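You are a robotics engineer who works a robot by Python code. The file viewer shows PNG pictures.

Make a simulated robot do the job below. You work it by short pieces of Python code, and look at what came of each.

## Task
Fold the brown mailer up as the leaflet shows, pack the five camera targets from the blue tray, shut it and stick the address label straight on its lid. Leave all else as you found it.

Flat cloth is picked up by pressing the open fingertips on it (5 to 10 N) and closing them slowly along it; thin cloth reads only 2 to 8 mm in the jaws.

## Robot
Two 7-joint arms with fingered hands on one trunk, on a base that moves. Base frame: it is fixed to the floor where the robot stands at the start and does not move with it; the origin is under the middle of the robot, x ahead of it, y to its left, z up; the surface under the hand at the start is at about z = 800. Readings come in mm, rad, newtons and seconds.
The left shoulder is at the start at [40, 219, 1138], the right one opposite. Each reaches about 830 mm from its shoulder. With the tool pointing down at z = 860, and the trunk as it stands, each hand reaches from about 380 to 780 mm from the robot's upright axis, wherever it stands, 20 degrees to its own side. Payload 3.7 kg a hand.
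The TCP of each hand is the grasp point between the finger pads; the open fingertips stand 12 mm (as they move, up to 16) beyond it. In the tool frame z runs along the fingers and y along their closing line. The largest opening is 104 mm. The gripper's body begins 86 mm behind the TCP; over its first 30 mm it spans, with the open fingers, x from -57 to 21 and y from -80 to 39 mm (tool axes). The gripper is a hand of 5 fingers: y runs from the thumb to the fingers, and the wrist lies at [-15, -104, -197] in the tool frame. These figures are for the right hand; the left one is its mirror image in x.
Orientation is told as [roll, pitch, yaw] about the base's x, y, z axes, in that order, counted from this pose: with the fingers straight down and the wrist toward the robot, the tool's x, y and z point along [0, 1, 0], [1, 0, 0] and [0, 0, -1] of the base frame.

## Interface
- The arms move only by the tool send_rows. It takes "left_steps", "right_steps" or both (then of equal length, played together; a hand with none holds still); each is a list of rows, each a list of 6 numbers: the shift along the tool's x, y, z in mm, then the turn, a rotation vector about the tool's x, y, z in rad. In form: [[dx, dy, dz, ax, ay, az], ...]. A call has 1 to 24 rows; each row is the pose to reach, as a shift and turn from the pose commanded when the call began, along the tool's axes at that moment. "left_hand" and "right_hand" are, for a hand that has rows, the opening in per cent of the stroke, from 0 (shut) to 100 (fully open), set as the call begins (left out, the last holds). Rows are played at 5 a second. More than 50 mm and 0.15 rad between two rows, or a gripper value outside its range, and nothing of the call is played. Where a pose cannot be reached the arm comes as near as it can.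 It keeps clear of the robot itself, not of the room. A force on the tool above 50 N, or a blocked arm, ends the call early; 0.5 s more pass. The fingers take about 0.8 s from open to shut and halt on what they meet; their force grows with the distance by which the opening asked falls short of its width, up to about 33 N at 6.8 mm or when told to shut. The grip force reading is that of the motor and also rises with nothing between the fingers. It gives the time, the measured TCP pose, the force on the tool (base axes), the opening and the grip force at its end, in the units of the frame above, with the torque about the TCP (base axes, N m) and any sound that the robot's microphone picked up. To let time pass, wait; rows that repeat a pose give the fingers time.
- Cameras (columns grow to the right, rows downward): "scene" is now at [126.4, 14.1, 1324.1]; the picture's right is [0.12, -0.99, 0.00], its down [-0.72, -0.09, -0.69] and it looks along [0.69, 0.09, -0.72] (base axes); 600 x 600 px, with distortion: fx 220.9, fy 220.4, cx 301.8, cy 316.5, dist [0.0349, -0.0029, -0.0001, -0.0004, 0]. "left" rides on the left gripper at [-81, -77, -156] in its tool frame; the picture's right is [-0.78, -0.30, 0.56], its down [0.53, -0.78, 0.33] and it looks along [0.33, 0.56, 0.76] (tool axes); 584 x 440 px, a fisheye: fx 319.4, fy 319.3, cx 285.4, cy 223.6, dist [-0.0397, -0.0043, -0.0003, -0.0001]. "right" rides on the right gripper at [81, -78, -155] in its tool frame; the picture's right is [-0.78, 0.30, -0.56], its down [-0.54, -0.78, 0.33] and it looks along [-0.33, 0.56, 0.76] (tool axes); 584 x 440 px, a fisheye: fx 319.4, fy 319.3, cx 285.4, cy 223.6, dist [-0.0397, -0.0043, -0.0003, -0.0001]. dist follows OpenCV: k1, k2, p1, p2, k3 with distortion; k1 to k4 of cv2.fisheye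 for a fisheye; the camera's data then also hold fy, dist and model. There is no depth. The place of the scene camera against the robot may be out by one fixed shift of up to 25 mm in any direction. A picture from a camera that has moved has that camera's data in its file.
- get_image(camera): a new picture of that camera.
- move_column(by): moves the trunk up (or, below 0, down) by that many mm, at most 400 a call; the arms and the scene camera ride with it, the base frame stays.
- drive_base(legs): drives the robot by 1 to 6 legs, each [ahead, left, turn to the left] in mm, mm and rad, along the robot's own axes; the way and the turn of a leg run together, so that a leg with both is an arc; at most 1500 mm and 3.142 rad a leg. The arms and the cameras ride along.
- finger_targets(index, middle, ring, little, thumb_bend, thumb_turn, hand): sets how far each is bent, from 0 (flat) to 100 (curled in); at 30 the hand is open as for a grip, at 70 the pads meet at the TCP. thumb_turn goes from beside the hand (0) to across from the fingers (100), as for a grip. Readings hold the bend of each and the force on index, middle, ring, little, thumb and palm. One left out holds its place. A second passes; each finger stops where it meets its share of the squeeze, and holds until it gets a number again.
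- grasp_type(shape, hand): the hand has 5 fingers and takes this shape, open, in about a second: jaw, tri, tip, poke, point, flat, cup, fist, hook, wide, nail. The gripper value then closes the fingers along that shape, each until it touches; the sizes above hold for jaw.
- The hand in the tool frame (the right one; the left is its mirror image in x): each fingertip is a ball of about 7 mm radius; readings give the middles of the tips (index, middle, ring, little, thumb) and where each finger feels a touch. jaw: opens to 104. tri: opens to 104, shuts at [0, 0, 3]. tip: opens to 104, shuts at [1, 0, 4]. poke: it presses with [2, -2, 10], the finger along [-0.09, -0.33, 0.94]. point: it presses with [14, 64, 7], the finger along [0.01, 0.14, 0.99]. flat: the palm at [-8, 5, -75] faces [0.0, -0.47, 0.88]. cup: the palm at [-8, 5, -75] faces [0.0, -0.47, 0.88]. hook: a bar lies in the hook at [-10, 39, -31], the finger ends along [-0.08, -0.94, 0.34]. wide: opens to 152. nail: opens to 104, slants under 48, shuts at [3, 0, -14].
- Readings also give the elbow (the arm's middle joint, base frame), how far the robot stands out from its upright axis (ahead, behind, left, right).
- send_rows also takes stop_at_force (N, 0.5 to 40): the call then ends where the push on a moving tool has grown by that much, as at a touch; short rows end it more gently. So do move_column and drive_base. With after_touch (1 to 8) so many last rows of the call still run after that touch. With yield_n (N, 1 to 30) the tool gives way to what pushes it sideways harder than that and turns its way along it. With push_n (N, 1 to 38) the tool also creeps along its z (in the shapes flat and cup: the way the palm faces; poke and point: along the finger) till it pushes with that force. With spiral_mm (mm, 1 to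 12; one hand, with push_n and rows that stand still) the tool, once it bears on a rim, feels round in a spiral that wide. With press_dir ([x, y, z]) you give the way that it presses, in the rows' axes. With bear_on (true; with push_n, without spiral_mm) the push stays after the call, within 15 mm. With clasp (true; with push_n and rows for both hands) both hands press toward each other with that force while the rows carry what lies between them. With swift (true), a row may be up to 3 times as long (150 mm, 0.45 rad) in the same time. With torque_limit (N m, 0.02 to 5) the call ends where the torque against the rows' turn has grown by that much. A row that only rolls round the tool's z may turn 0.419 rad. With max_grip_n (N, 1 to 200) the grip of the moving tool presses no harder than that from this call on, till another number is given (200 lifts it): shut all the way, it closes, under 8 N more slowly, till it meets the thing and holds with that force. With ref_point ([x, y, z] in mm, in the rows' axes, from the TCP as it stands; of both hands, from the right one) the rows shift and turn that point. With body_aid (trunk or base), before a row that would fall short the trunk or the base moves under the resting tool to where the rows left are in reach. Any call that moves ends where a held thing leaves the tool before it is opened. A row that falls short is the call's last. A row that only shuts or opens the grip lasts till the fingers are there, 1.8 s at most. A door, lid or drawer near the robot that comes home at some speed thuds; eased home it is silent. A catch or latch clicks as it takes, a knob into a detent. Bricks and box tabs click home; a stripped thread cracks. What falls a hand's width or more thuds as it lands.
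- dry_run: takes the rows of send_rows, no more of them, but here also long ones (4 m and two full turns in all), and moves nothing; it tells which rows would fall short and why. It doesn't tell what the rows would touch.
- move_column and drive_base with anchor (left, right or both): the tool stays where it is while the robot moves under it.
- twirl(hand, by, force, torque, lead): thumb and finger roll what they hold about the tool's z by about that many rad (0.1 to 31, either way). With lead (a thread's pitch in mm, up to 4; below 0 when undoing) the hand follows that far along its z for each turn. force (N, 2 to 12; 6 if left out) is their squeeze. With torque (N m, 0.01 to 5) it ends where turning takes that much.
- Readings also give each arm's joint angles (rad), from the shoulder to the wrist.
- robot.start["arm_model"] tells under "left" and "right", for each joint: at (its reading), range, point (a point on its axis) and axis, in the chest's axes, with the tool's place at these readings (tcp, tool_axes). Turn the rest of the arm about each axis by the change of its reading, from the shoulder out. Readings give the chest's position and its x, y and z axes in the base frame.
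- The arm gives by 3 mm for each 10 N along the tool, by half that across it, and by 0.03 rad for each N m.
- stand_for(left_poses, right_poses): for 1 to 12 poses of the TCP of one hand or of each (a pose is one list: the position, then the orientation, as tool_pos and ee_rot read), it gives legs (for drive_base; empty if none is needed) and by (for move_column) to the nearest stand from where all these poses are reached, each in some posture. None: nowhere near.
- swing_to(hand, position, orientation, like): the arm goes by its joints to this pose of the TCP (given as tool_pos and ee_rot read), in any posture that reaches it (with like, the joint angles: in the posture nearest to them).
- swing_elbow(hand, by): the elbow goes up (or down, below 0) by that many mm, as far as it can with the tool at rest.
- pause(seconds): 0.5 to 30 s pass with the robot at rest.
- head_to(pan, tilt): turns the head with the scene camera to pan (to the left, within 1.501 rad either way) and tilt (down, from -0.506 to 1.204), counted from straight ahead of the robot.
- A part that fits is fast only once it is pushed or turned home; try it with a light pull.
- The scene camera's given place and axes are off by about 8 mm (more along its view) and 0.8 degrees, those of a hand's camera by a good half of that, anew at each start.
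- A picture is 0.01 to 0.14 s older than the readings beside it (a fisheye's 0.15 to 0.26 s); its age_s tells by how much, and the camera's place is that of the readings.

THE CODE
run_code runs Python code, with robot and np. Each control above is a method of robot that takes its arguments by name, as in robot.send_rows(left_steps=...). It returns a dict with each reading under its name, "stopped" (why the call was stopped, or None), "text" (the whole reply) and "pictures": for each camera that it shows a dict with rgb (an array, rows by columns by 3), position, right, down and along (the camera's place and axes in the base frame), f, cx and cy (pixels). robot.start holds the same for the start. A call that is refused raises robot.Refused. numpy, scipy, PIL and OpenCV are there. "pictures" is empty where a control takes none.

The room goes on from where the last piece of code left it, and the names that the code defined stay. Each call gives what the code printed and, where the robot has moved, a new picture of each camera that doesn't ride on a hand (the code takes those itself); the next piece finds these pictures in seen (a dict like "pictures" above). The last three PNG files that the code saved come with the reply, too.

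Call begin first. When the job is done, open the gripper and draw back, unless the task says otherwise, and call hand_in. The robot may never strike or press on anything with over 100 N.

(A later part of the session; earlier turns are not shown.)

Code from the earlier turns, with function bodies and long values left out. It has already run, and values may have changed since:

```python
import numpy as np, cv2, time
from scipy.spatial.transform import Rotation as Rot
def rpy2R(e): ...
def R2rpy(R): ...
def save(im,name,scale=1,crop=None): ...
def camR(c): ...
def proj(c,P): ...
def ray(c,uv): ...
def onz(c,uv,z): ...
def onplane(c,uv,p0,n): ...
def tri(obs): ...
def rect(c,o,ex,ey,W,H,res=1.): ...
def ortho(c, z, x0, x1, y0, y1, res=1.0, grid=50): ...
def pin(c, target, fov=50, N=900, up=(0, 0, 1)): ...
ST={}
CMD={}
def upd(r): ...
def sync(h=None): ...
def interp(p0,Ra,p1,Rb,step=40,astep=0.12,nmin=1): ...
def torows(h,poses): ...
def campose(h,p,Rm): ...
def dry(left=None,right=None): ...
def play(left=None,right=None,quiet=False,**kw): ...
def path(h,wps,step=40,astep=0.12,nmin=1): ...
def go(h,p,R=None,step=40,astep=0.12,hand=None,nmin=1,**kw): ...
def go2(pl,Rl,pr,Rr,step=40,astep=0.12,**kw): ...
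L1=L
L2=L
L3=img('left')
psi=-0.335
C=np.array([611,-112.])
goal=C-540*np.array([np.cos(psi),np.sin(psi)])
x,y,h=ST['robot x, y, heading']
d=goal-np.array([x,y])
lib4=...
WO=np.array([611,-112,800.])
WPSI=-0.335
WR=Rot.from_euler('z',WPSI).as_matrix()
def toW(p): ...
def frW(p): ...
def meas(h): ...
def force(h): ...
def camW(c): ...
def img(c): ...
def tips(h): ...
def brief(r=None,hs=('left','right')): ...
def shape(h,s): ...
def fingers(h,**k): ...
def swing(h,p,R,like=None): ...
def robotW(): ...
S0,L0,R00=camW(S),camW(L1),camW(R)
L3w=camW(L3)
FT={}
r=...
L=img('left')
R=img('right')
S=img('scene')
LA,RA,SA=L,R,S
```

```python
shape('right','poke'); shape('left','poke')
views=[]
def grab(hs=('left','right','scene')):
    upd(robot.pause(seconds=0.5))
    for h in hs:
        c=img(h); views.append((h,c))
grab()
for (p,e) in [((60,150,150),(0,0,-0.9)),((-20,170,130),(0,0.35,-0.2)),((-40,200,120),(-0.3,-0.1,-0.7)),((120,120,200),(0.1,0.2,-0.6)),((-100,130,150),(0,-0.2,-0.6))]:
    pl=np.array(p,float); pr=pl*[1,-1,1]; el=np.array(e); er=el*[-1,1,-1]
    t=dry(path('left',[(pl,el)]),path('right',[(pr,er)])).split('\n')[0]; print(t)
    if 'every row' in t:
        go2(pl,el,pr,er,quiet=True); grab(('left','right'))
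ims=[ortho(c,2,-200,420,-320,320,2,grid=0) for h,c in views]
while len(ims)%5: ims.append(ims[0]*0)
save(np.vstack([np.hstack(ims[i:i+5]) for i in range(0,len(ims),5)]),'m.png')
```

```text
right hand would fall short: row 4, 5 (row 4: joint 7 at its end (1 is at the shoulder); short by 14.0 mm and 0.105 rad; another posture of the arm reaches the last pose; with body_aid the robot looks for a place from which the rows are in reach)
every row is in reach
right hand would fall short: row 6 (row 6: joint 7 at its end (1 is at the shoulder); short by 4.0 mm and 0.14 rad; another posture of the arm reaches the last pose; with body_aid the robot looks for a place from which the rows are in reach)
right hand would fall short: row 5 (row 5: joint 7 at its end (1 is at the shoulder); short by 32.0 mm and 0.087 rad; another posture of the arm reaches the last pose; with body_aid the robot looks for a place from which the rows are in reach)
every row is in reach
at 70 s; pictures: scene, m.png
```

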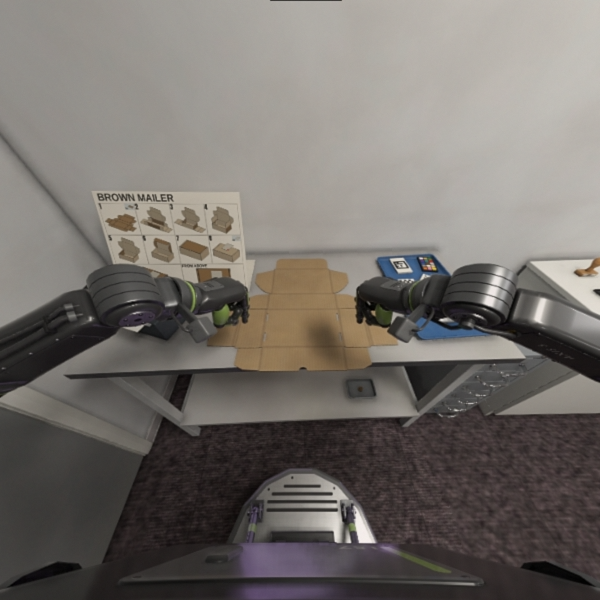

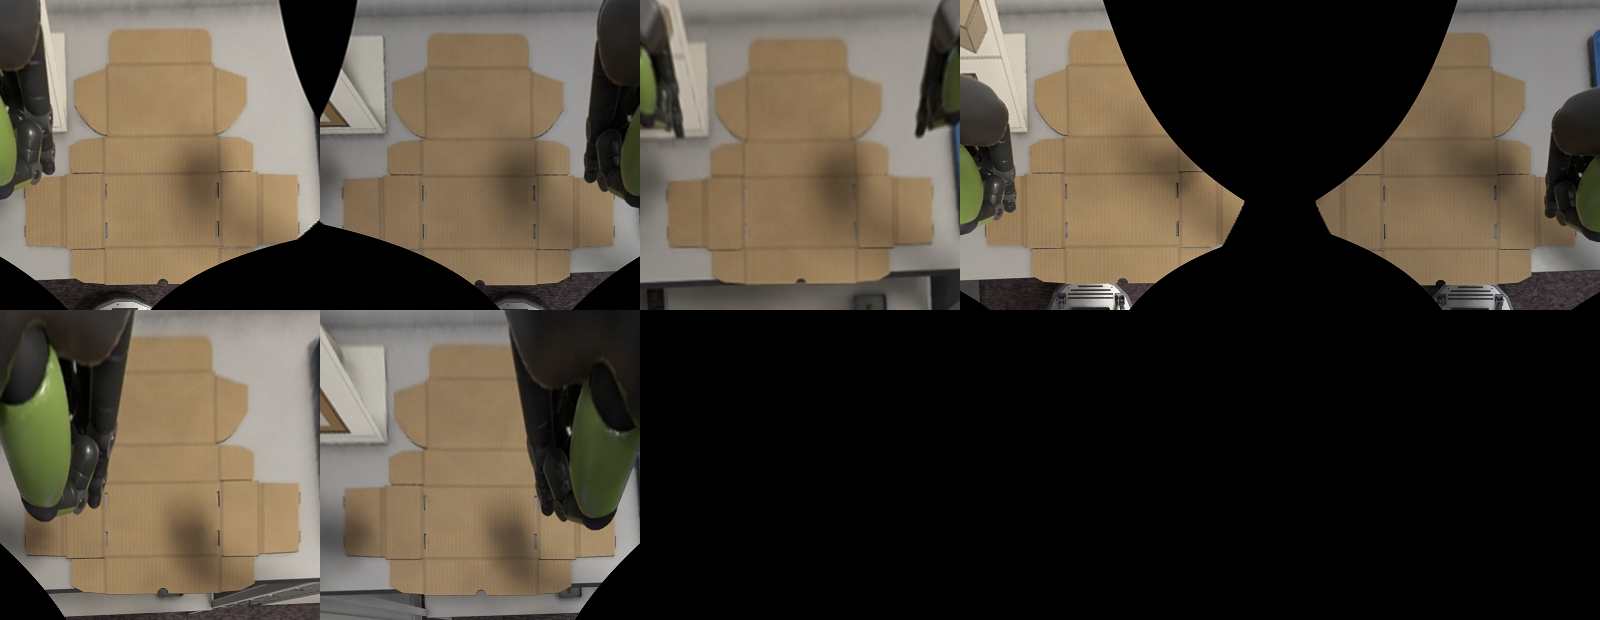

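```python
go2([-110,250,280],[0,0,-0.3],[-110,-250,280],[0,0,0.3])
print(ST['left_joint angles'],ST['right_joint angles'])
try:
    swing('right',[-110,-250,280],[0,0,0.3],like=ST['left_joint angles'])
except robot.Refused as e: print('refused',e)
brief(); print(ST['left_joint angles'],ST['right_joint angles'])
```

```text
t=71.2
 left p=[-108.4  247.8  278.9] rpy=[-0.01, 0.0, -0.3] F=[ 0.  -0.4 -0.1] w=0.1 ff=[0.0, 0.0, 0.0, 0.0, 0.1, 0.1] err=2.9
 right p=[-109.1 -252.1  279. ] rpy=[0.01, 0.0, 0.3] F=[-0.2  0.  -0.8] w=0.0 ff=[0.1, 0.0, 0.0, 0.1, 0.1, 0.0] err=2.5
[1.319, 1.08, -0.709, 2.112, 1.401, -1.663, 0.606] [1.405, 1.134, -0.817, 2.122, -1.707, 1.604, -2.519]
t=77.1
 left p=[-107.5  248.3  277.8] rpy=[-0.0, 0.0, -0.3] F=[-0.4 -0.   0.5] w=0.1 ff=[0.0, 0.1, 0.0, 0.0, 0.1, 0.0] err=3.8
 right p=[-109.8 -250.5  280.3] rpy=[0.0, 0.0, 0.3] F=[ 1.1  0.1 -0.3] w=0.0 ff=[0.0, 0.0, 0.0, 0.0, 0.0, 0.1] err=0.0
[1.323, 1.096, -0.731, 2.122, 1.4, -1.639, 0.607] [1.346, 1.115, -0.75, 2.133, 1.41, -1.635, 0.62]
at 77 s; pictures: scene
```

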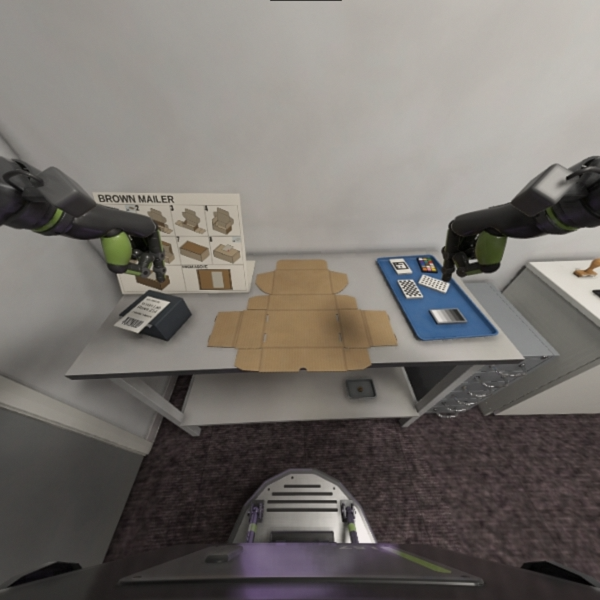

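```python
sync()
for (p,e) in [((60,150,150),(0,0,-0.9)),((-40,200,120),(-0.3,-0.1,-0.7)),((120,120,200),(0.1,0.2,-0.6)),((0,90,110),(0,0,-1.4)),((-60,170,80),(0,0,-0.4))]:
    pl=np.array(p,float); pr=pl*[1,-1,1]; el=np.array(e); er=el*[-1,1,-1]
    t=dry(path('left',[(pl,el)]),path('right',[(pr,er)])).split('\n')[0]; print(t)
    if 'every row' in t:
        go2(pl,el,pr,er,quiet=True); grab(('left','right')); sync()
grab(('scene',))
go2([0,80,40],[0,0,-0.9],[0,-80,40],[0,0,0.9]); sync()
for h,s in (('left',1),('right',-1)):
    go(h,[0,80*s,0],step=5,stop_at_force=2)
    upd(robot.pause(seconds=0.5)); print(tips(h)[0],force(h),ST[h+'_fingertips'][0])
print(ST['text'])
```

```text
every row is in reach
every row is in reach
every row is in reach
every row is in reach
every row is in reach
t=93.3
 left p=[-0.2 80.7 41.6] rpy=[0.01, -0.0, -0.89] F=[ 0.2 -0.3  0.8] w=0.1 ff=[0.0, 0.0, 0.1, 0.0, 0.0, 0.0] err=1.8
 right p=[  2.2 -80.8  39.3] rpy=[-0.0, 0.0, 0.9] F=[-0.  -0.2  0.8] w=0.0 ff=[0.1, 0.1, 0.0, 0.0, 0.1, 0.0] err=2.4
STOPPED: stopped in row 8 (left hand): the force on the tool changed by as much as was asked; the commanded pose now lies on the row's line, as far along as the tool got
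t=95.3
 left p=[ 0.4 79.4 13. ] rpy=[0.0, -0.0, -0.89] F=[ 0.3  0.4 -0.3] w=0.1 ff=[0.1, 0.0, 0.0, 0.0, 0.0, 0.0] err=0.0
[-2.2 78.1 10.1] [0.3 0.3 0.6] [-2.9, -0.3, 3.4]
STOPPED: stopped in row 7 (right hand): the force on the tool changed by as much as was asked; the commanded pose now lies on the row's line, as far along as the tool got
t=97.8
 right p=[  2.7 -80.1  13.8] rpy=[-0.01, 0.0, 0.9] F=[ 0.4 -1.   2.5] w=0.0 ff=[1.8, 0.0, 0.0, 0.1, 0.0, 0.0] err=0.0
[  1.6 -78.9  11.3] [-1.3 -0.3  2. ] [1.2, 0.5, 2.6]
time_s: 98.3
left_tool_pos: [637.7, -37.3, 814.0]
left_ee_rot: [0.005, -0.001, -1.228]
left_wrist_force: [0.0, 0.5, 0.4]
left_mean force: [-0.33, -0.28, 0.35]
left_wrist_torque: [-0.03, 0.02, 0.02]
left_grip_width: 0.1
left_grasp_force: 0.1
left_shape: poke
left_bend: [71.0, 93.0, 95.0, 96.0, 100.0, 100.0]
left_finger forces: [0.0, 0.0, 0.0, 0.0, 0.0, 0.0]
left_fingertips: [[-2.9, -0.9, 2.6], [9.1, -4.1, -46.7], [24.9, -7.6, -56.1], [36.9, -8.0, -61.5], [-6.4, -3.6, -40.9]]
left_joint angles: [0.937, 0.553, -1.018, 1.574, 1.079, -1.087, -0.08]
left_elbow: [482.0, 325.3, 973.6]
right_tool_pos: [586.8, -188.3, 813.9]
right_ee_rot: [-0.009, 0.001, 0.563]
right_wrist_force: [-1.3, 0.1, 2.0]
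right_mean force: [0.24, -0.8, 1.98]
right_wrist_torque: [-0.02, -0.02, 0.0]
right_grip_width: 0.0
right_grasp_force: 0.0
right_shape: poke
right_bend: [71.0, 93.0, 95.0, 96.0, 100.0, 100.0]
right_finger forces: [1.9, 0.0, 0.0, 0.0, 0.1, 0.0]
right_fingertips: [[1.2, 0.5, 2.6], [-9.6, -3.7, -47.1], [-25.3, -6.6, -55.4], [-36.9, -7.9, -61.7], [6.3, -2.8, -41.4]]
right_touch: [[4.7, 3.9, 11.8], -, -, -, -]
right_joint angles: [0.965, 0.571, -1.059, 1.576, 1.098, -1.061, -0.066]
right_elbow: [242.0, -381.0, 980.0]
trunk travel left (down, up): [-369.0, 102.0]
robot x, y, heading: [107.0, 63.0, -0.335]
stands out: [600.0, 363.0, 450.0, 454.0]
chest position: [106.0, 62.6, 1132.5]
chest axes: [[0.9457, -0.325, -0.0022], [0.325, 0.9457, 0.0001], [0.0021, -0.0008, 1.0]]
head pan, tilt: [0.002, 0.85]
at 98 s; pictures: scene
```

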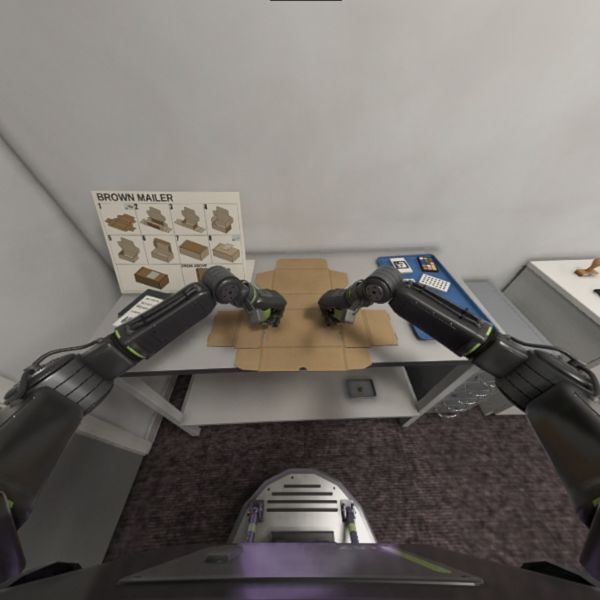

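```python
grab(('left','right'))
from scipy.optimize import least_squares
allv=views+[('left',L0),('left',L3w),('right',R00),('scene',S0),('left',camW(L1)),('right',RA),('left',LA)]
res=0.5; X0,X1,Y0,Y1=-200,420,-320,320
def featimg(c):
    o=ortho(c,3,X0,X1,Y0,Y1,res,grid=0).astype(np.float32)
    s=o.sum(2)+1
    br=np.clip(((o[...,0]-o[...,2])/s-0.02)/0.14,0,1)
    g=cv2.cvtColor(o,cv2.COLOR_RGB2GRAY); 
    bad=((g<45)|((o[...,1]>o[...,0]+5))).astype(np.float32)
    return cv2.GaussianBlur(br,(0,0),1.5),bad,s
F=[featimg(c) for h,c in allv]
feats=[]
for s in(1,-1):
    feats+=[(38,111*s),(-38,111*s),(258,172*s),(145,115*s),(285,108*s),(352,100*s),(130,183*s),(68,188*s),(66,270*s),(-70,270*s),(-76,186*s),(-133,181*s)]
feats+=[(-143,0)]
def px(x,y): return (Y1-y)/res,(X1-x)/res
ref=2 # scene view gives rough, refine with left
obs=[]
for fi,(x,y) in enumerate(feats):
    u,v=px(x,y); u=int(u);v=int(v); hw=44
    refs=[i for i in (0,1,3,4,13,14) if (F[i][2][v-hw-24:v+hw+24,u-hw-24:u+hw+24]>5).all() and (x<-100 or F[i][1][v-hw:v+hw,u-hw:u+hw].mean()<0.05)]
    if not refs: continue
    T=F[refs[0]][0][v-hw:v+hw,u-hw:u+hw]
    for i,(h,c) in enumerate(allv):
        m=30
        if not (F[i][2][v-hw-10:v+hw+10,u-hw-10:u+hw+10]>5).all(): continue
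        A=F[i][0][v-hw-m:v+hw+m,u-hw-m:u+hw+m]
        M=cv2.matchTemplate(A,T,cv2.TM_CCOEFF_NORMED); _,mx,_,(a,b)=cv2.minMaxLoc(M)
        if mx>(0.93 if abs(y)!=111 else 0.8):
            P=[X1-(v+b-m)*res,Y1-(u+a-m)*res,3]
            obs.append((i,fi,proj(c,P)))
print(len(obs))
def corr(c,e):
    c=dict(c); Rc=camR(c)
    c['position']=np.array(c['position'])+Rc.T@e[:3]
    Rn=Rot.from_rotvec(e[3:]).as_matrix()@Rc
    c['right'],c['down'],c['along']=Rn
    return c
ci={'left':0,'right':1,'scene':2}
def resid(z):
    E=z[:18].reshape(3,6)*[1,1,1,.001,.001,.001]; P=z[18:].reshape(-1,2)
    cs=[corr(c,E[ci[h]]) for h,c in allv]
    r=[(proj(cs[i],[*P[fi],3.2])-uv) for i,fi,uv in obs]
    return np.r_[np.ravel(r),z[:18]/np.array([4,4,4,6,6,6]*2+[12,12,12,10,10,10])*0.7,(P-np.array(feats)).ravel()*0.01]
z0=np.r_[np.zeros(18),np.ravel(feats)]
sol=least_squares(resid,z0,loss='soft_l1',f_scale=0.7)
print(np.median(np.abs(resid(z0)[:2*len(obs)])),np.median(np.abs(sol.fun[:2*len(obs)])),np.percentile(np.abs(sol.fun[:2*len(obs)]),90))
CE=sol.x[:18].reshape(3,6); print(CE); CE=CE*[1,1,1,.001,.001,.001]
def img(c): return corr(camW(robot.get_image(camera=c)['pictures'][c]),CE[ci[c]])
a=[ortho(corr(c,CE[ci[h]]),3,X0,X1,Y0,Y1,0.5).astype(float) for h,c in (allv[0],allv[1],allv[2])]
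save(((a[0]+a[1]+a[2])/3).astype(np.uint8),'m.png')
```

```text
450
0.7521435487979318 0.4063164228702334 1.0998486446991649
[[  0.1  -1.    3.7   7.6  -8.4   0.8]
 [  3.5  -3.8   1.6   4.8   2.5  13. ]
 [ -0.  -10.3 -10.5  10.9  -3.5   0.1]]
at 99 s; pictures: scene, m.png
```

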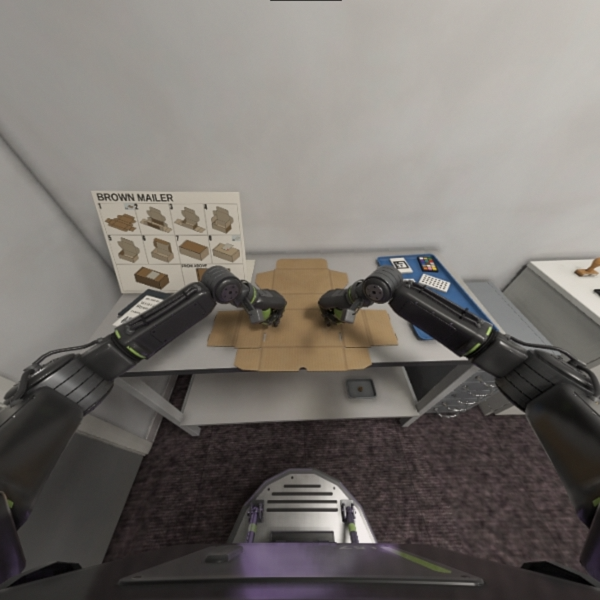

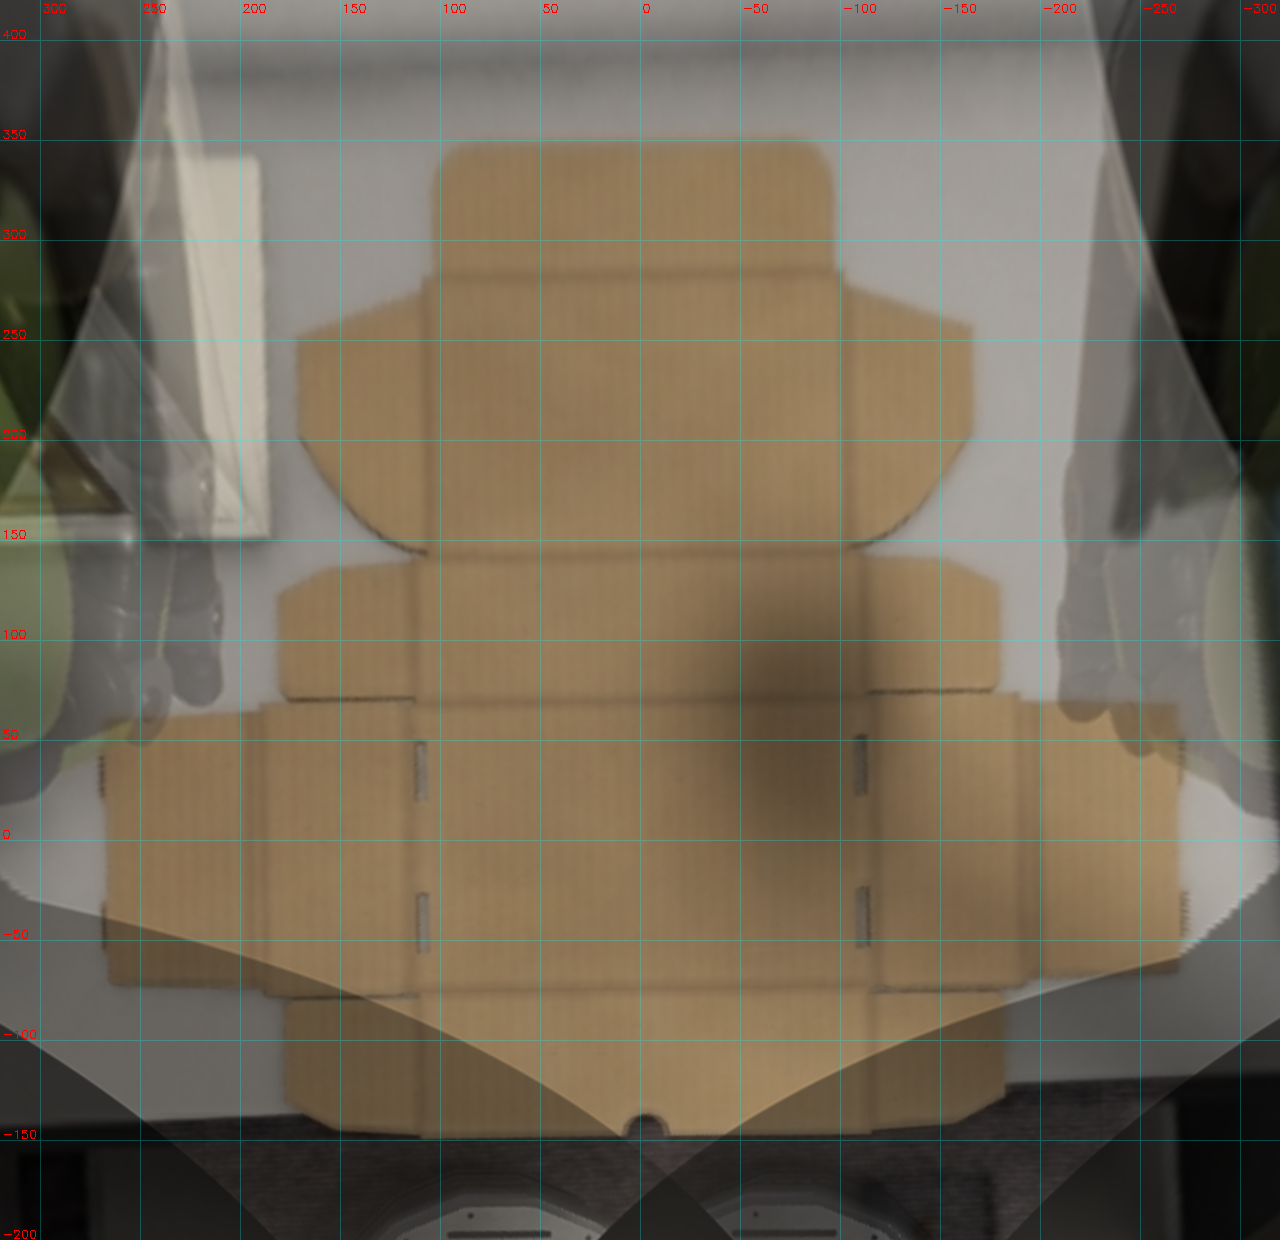

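```python
lib5 = r'''
BX=np.array([-3.,-1.,0.013])
def BR(): return Rot.from_euler('z',BX[2]).as_matrix()
def B(p): return np.array(p,float)@BR().T+[BX[0],BX[1],0]
def iB(p): return (np.array(p,float)-[BX[0],BX[1],0])@BR()
def BO(e): return BR()@(e if np.ndim(e)==2 else rpy2R(e))
def hinge(p,ax,deg):
    T=np.eye(4); Rm=Rot.from_rotvec(np.array(ax,float)*np.radians(deg)).as_matrix(); T[:3,:3]=Rm; T[:3,3]=np.array(p)-Rm@np.array(p); return T
ANG=dict(f=0,b=0,lid=0,tuck=0,fl=0,fr=0,bl=0,br=0,sl=0,sr=0,tl=0,tr=0,il=0,ir=0,el=0,er=0)
ZM=2.
def panels(A=None):
    a=dict(ANG); a.update(A or {}); P={}; z=ZM
    def add(n,T,pts): P[n]=B((np.c_[np.array(pts,float),np.full(len(pts),z),np.ones(len(pts))]@T.T)[:,:3])
    add('base',np.eye(4),[(-72,-117),(72,-117),(72,117),(-72,117)])
    Tf=hinge((-72,0,z),(0,1,0),a['f']); add('f',Tf,[(-72,-113),(-145,-113),(-145,113),(-72,113)])
    Tb=hinge((72,0,z),(0,-1,0),a['b']); add('b',Tb,[(72,-113),(146,-113),(146,113),(72,113)])
    Tl=Tb@hinge((146,0,z),(0,-1,0),a['lid']); add('lid',Tl,[(146,-105),(286,-105),(286,105),(146,105)])
    add('tuck',Tl@hinge((286,0,z),(0,-1,0),a['tuck']),[(286,-100),(340,-100),(353,-86),(353,86),(340,100),(286,100)])
    for s,n in((1,'l'),(-1,'r')):
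        add('f'+n,Tf@hinge((0,113*s,z),(s,0,0),a['f'+n]),[(-75,113*s),(-75,180*s),(-127,180*s),(-141,155*s),(-143,113*s)])
        add('b'+n,Tb@hinge((0,113*s,z),(s,0,0),a['b'+n]),[(75,113*s),(75,180*s),(127,180*s),(141,155*s),(143,113*s)])
        add('e'+n,Tl@hinge((0,105*s,z),(s,0,0),a['e'+n]),[(148,105*s),(156,125*s),(175,147*s),(206,169*s),(257,169*s),(279,105*s)])
        Ts=hinge((0,117*s,z),(s,0,0),a['s'+n]); add('s'+n,Ts,[(-73,117*s),(73,117*s),(73,189*s),(-73,189*s)])
        Tt=Ts@hinge((0,189*s,z),(s,0,0),a['t'+n]); add('t'+n,Tt,[(-69,189*s),(69,189*s),(69,197*s),(-69,197*s)])
        add('i'+n,Tt@hinge((0,197*s,z),(s,0,0),a['i'+n]),[(-69,197*s),(69,197*s),(67,268*s),(-67,268*s)])
    return P
def polyl(P,n=8): 
    Q=np.roll(P,-1,0); t=np.arange(n)/n
    return (P[:,None]+(Q-P)[:,None]*t[None,:,None]).reshape(-1,3)
def over(c,A=None,sc=2,crop=None,only=None,pts=None):
    a=cv2.resize(c['rgb'],None,fx=sc,fy=sc,interpolation=cv2.INTER_CUBIC); b=a.copy()
    for n,P in panels(A).items():
        if only is not None and n not in only: continue
        uv=(proj(c,polyl(P))+0.5)*sc-0.5
        for i in range(len(uv)):
            p,q=uv[i-1],uv[i]
            if max(abs(p).max(),abs(q).max())<3000: cv2.line(b,tuple(int(round(x*4)) for x in p),tuple(int(round(x*4)) for x in q),(0,255,255),1,cv2.LINE_AA,2)
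    a=cv2.addWeighted(a,0.45,b,0.55,0)
    if pts is not None:
        for p in (proj(c,np.array(pts,float))+0.5)*sc-0.5:
            if abs(p).max()<3000: cv2.circle(a,(int(p[0]),int(p[1])),3,(255,0,0),-1)
    if crop: a=a[int(crop[1]*sc):int(crop[3]*sc),int(crop[0]*sc):int(crop[2]*sc)]
    return a
IM={}
def look(A=None,ov=True,cams=('scene','left','right'),crop=(180,200,430,400),pts=None):
    for c in cams:
        IM[c]=img(c)
    show(A,ov,cams,crop,pts)
def show(A=None,ov=True,cams=('scene','left','right'),crop=(180,200,430,400),pts=None):
    on=None if ov else []
    for c in cams:
        if c=='scene': save(over(IM[c],A,4,crop,on,pts),'scene.png')
        else: save(over(IM[c],A,2,None,on,pts),c+'.png')
def tp(h,pt,Rm,off):
    """tool pose so that tool point off (right-hand coords) lies at W point pt"""
    Rm=Rm if np.ndim(Rm)==2 else rpy2R(Rm)
    o=np.array(off,float)*([-1,1,1] if h=='left' else 1)
    return (np.array(pt,float)-Rm@o,Rm)
def tipoff(h,i=0): return np.array(ST[h+'_fingertips'][i])*([-1,1,1] if h=='left' else 1)
def run(h,wps,step=40,astep=0.12,check=True,hand=None,**kw):
    P=path(h,wps,step,astep)
    if check:
        t=dry(**{h:P[:24] if len(P)<=24 else P[::-int(np.ceil(len(P)/24))][::-1]}).split('\n')[0]
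        if 'every row' not in t: raise Exception(t)
    if hand is not None: kw[h+'_hand']=hand
    return play(**{h:P},**kw)
def hold(h,n=8,**kw):
    r=play(**{h:[CMD[h]]*5},push_n=n,bear_on=True,**kw); return r
'''
open('lib5.py','w').write(lib5); exec(lib5)
sync()
go2([0,80,40],None,[0,-80,60],None,quiet=True)
go2([30,50,40],[0,0,-1.2],[-120,-200,120],[0,0,0.8],quiet=True); sync()
go('left',[30,50,10],step=5,stop_at_force=3,quiet=True)
hold('left',10)
shape('right','point'); upd(robot.pause(seconds=1)); print(ST['right_fingertips'])
PT=tipoff('right')
eF=[0,-0.9,0.8]
run('right',[tp('right',B([-190,-60,60]),BO(eF),PT),tp('right',B([-175,-60,-25]),BO(eF),PT)])
print(tips('right')); look()
```

```text
STOPPED: stopped in row 6 (left hand): the force on the tool changed by as much as was asked; the commanded pose now lies on the row's line, as far along as the tool got
t=105.2
 left p=[30.  48.3 12.5] rpy=[-0.0, -0.0, -1.21] F=[-1.2 -1.5  9.4] w=0.1 ff=[10.0, 0.0, 0.1, 0.0, 0.0, 0.0] err=0.0
[[13.0, 58.6, 2.0], [-10.5, -6.7, -57.0], [-24.6, -10.2, -62.1], [-37.2, -10.7, -66.9], [17.7, 30.9, -26.3]]
t=111.2
 right p=[-195.  -100.5  -70.1] rpy=[-0.0, -0.9, 0.81] F=[-0.1  0.1 -0.3] w=0.0 ff=[0.0, 0.0, 0.0, 0.1, 0.1, 0.0] err=1.4
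[[-178.4  -64.1  -25.3]
 [-221.1 -143.2  -40.1]
 [-215.1 -157.4  -39.6]
 [-208.8 -169.   -37. ]
 [-208.9  -89.4  -29.6]]
at 111 s; pictures: scene, scene.png, left.png, right.png
```

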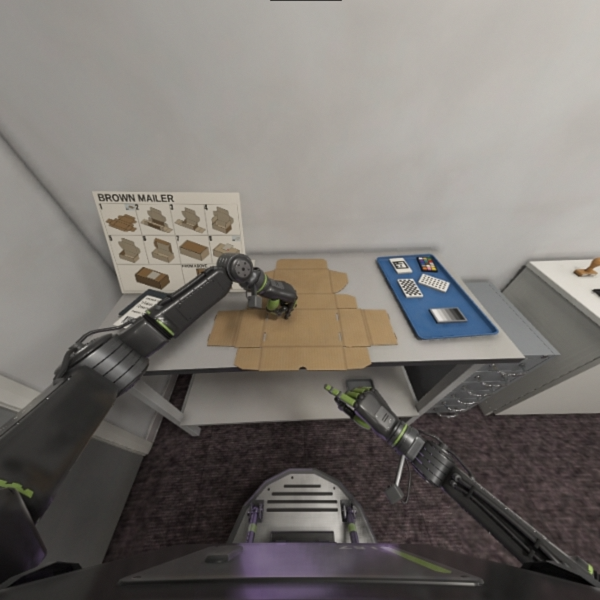

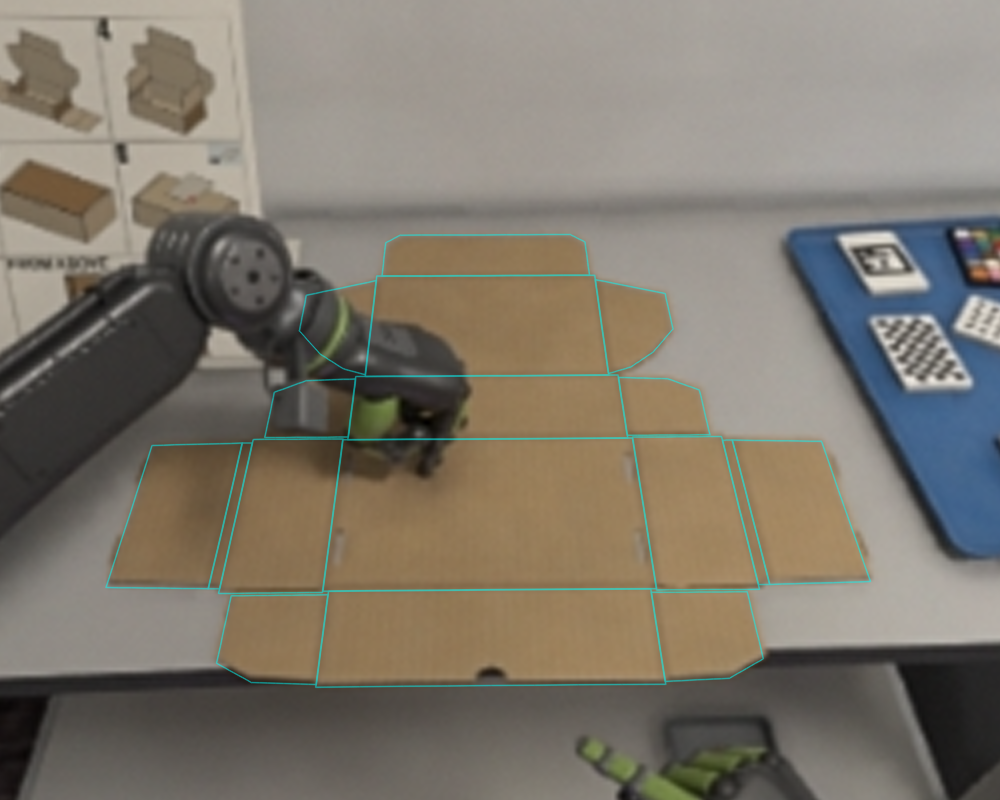

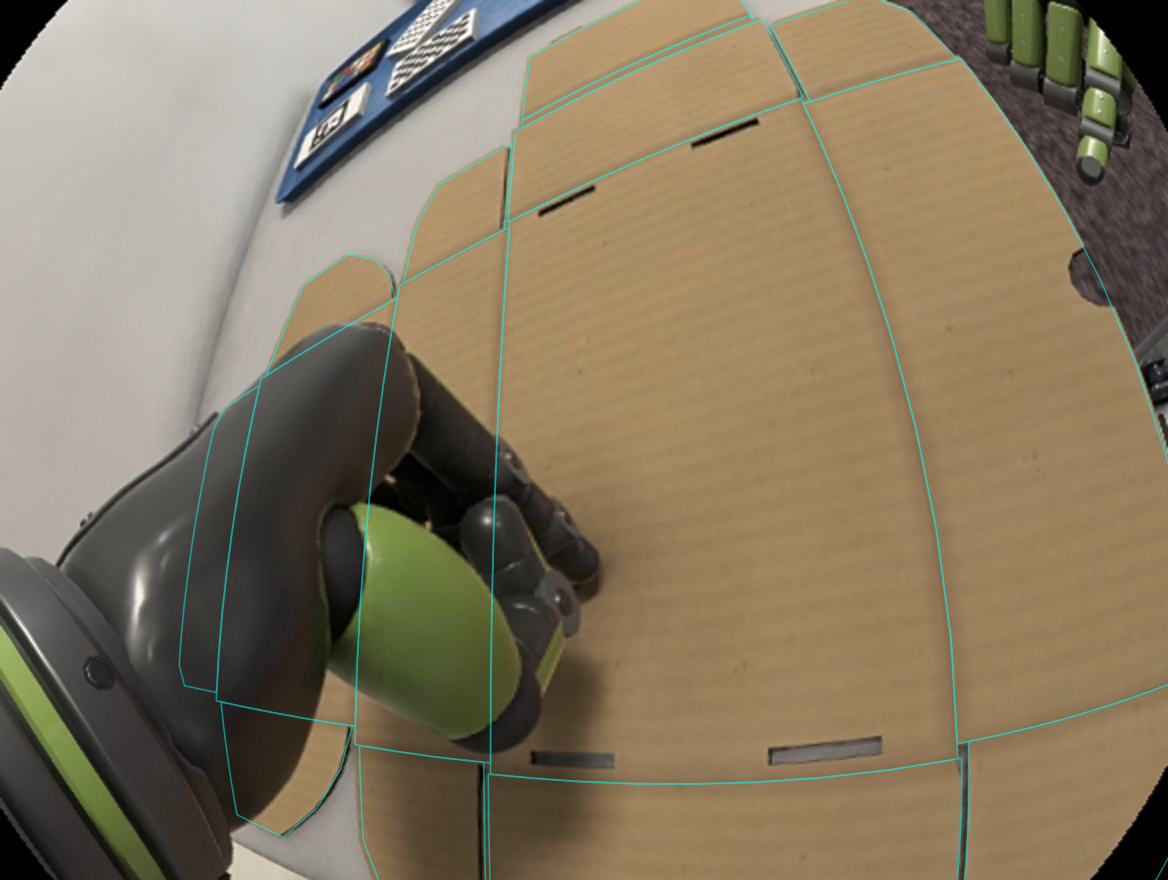

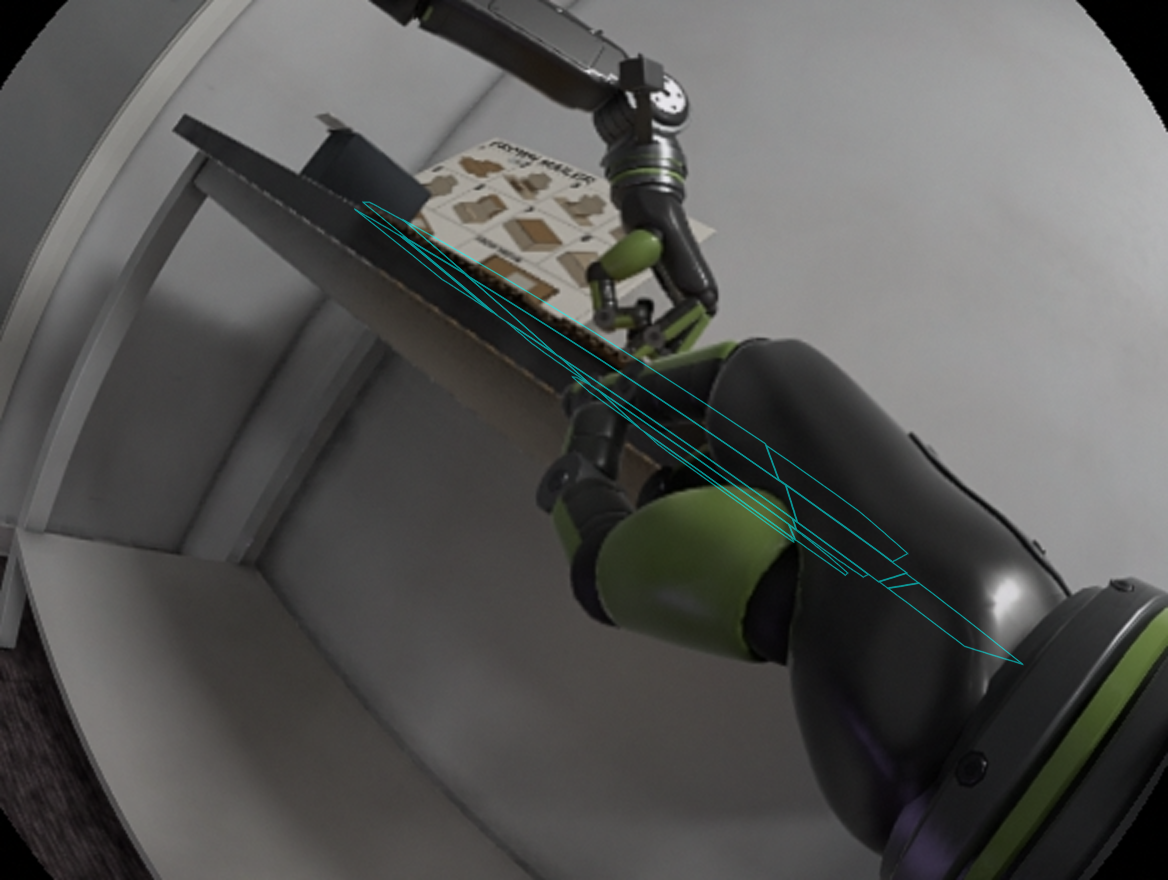

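```python
def fpt(th,r=62,d=9.5,y=-60):
    t=np.radians(th); return B([-72-r*np.cos(t)-d*np.sin(t),y,2+r*np.sin(t)-d*np.cos(t)])
def eFf(th): return BO([0,-0.9+0.4*np.clip((th-30)/70,0,1),0.8])
sync('right')
run('right',[tp('right',B([-138,-60,-24]),BO(eF),PT)],step=15,stop_at_force=4)
print(tips('right')[0])
for seg in ([0,8,16,24],[32,40,50,60],[70,80,90,100]):
    run('right',[tp('right',fpt(t,r=64),eFf(t),PT) for t in seg],step=10,quiet=True)
    r=upd(robot.pause(seconds=1)); print(seg[-1],iB(tips('right')[0]),WR.T@np.array(r['right_mean force']),r['right_finger forces'],r['left_finger forces'],r.get('right_touch'))
look(dict(f=100))
```

```text
t=114.0
 right p=[-156.3  -98.   -68.2] rpy=[0.01, -0.9, 0.8] F=[ 0.5 -0.7  0.1] w=0.0 ff=[0.1, 0.0, 0.0, 0.1, 0.0, 0.0] err=1.5
[-139.3  -61.6  -23.6]
24 [-134.9  -58.4   23.3] [-2.2 -1.4 -2.9] [2.9, 0.0, 0.1, 0.0, 0.0, 0.1] [10.8, 0.0, 0.0, 0.0, 0.1, 0.0] [[9.3, 65.8, -10.8], None, None, None, None]
60 [-111.5  -56.5   57.5] [-3.5 -1.8 -2.8] [4.3, 0.0, 0.0, 0.1, 0.0, 0.1] [12.3, 0.0, 0.1, 0.0, 0.0, 0.1] [[10.1, 69.5, -3.0], None, None, None, None]
100 [-68.9 -55.1  70.2] [-3.8 -0.7 -1.8] [3.6, 0.0, 0.0, 0.0, 0.1, 0.0] [7.8, 0.0, 0.0, 0.0, 0.0, 0.1] [[11.3, 69.7, 4.5], None, None, None, None]
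at 123 s; pictures: scene, scene.png, left.png, right.png
```

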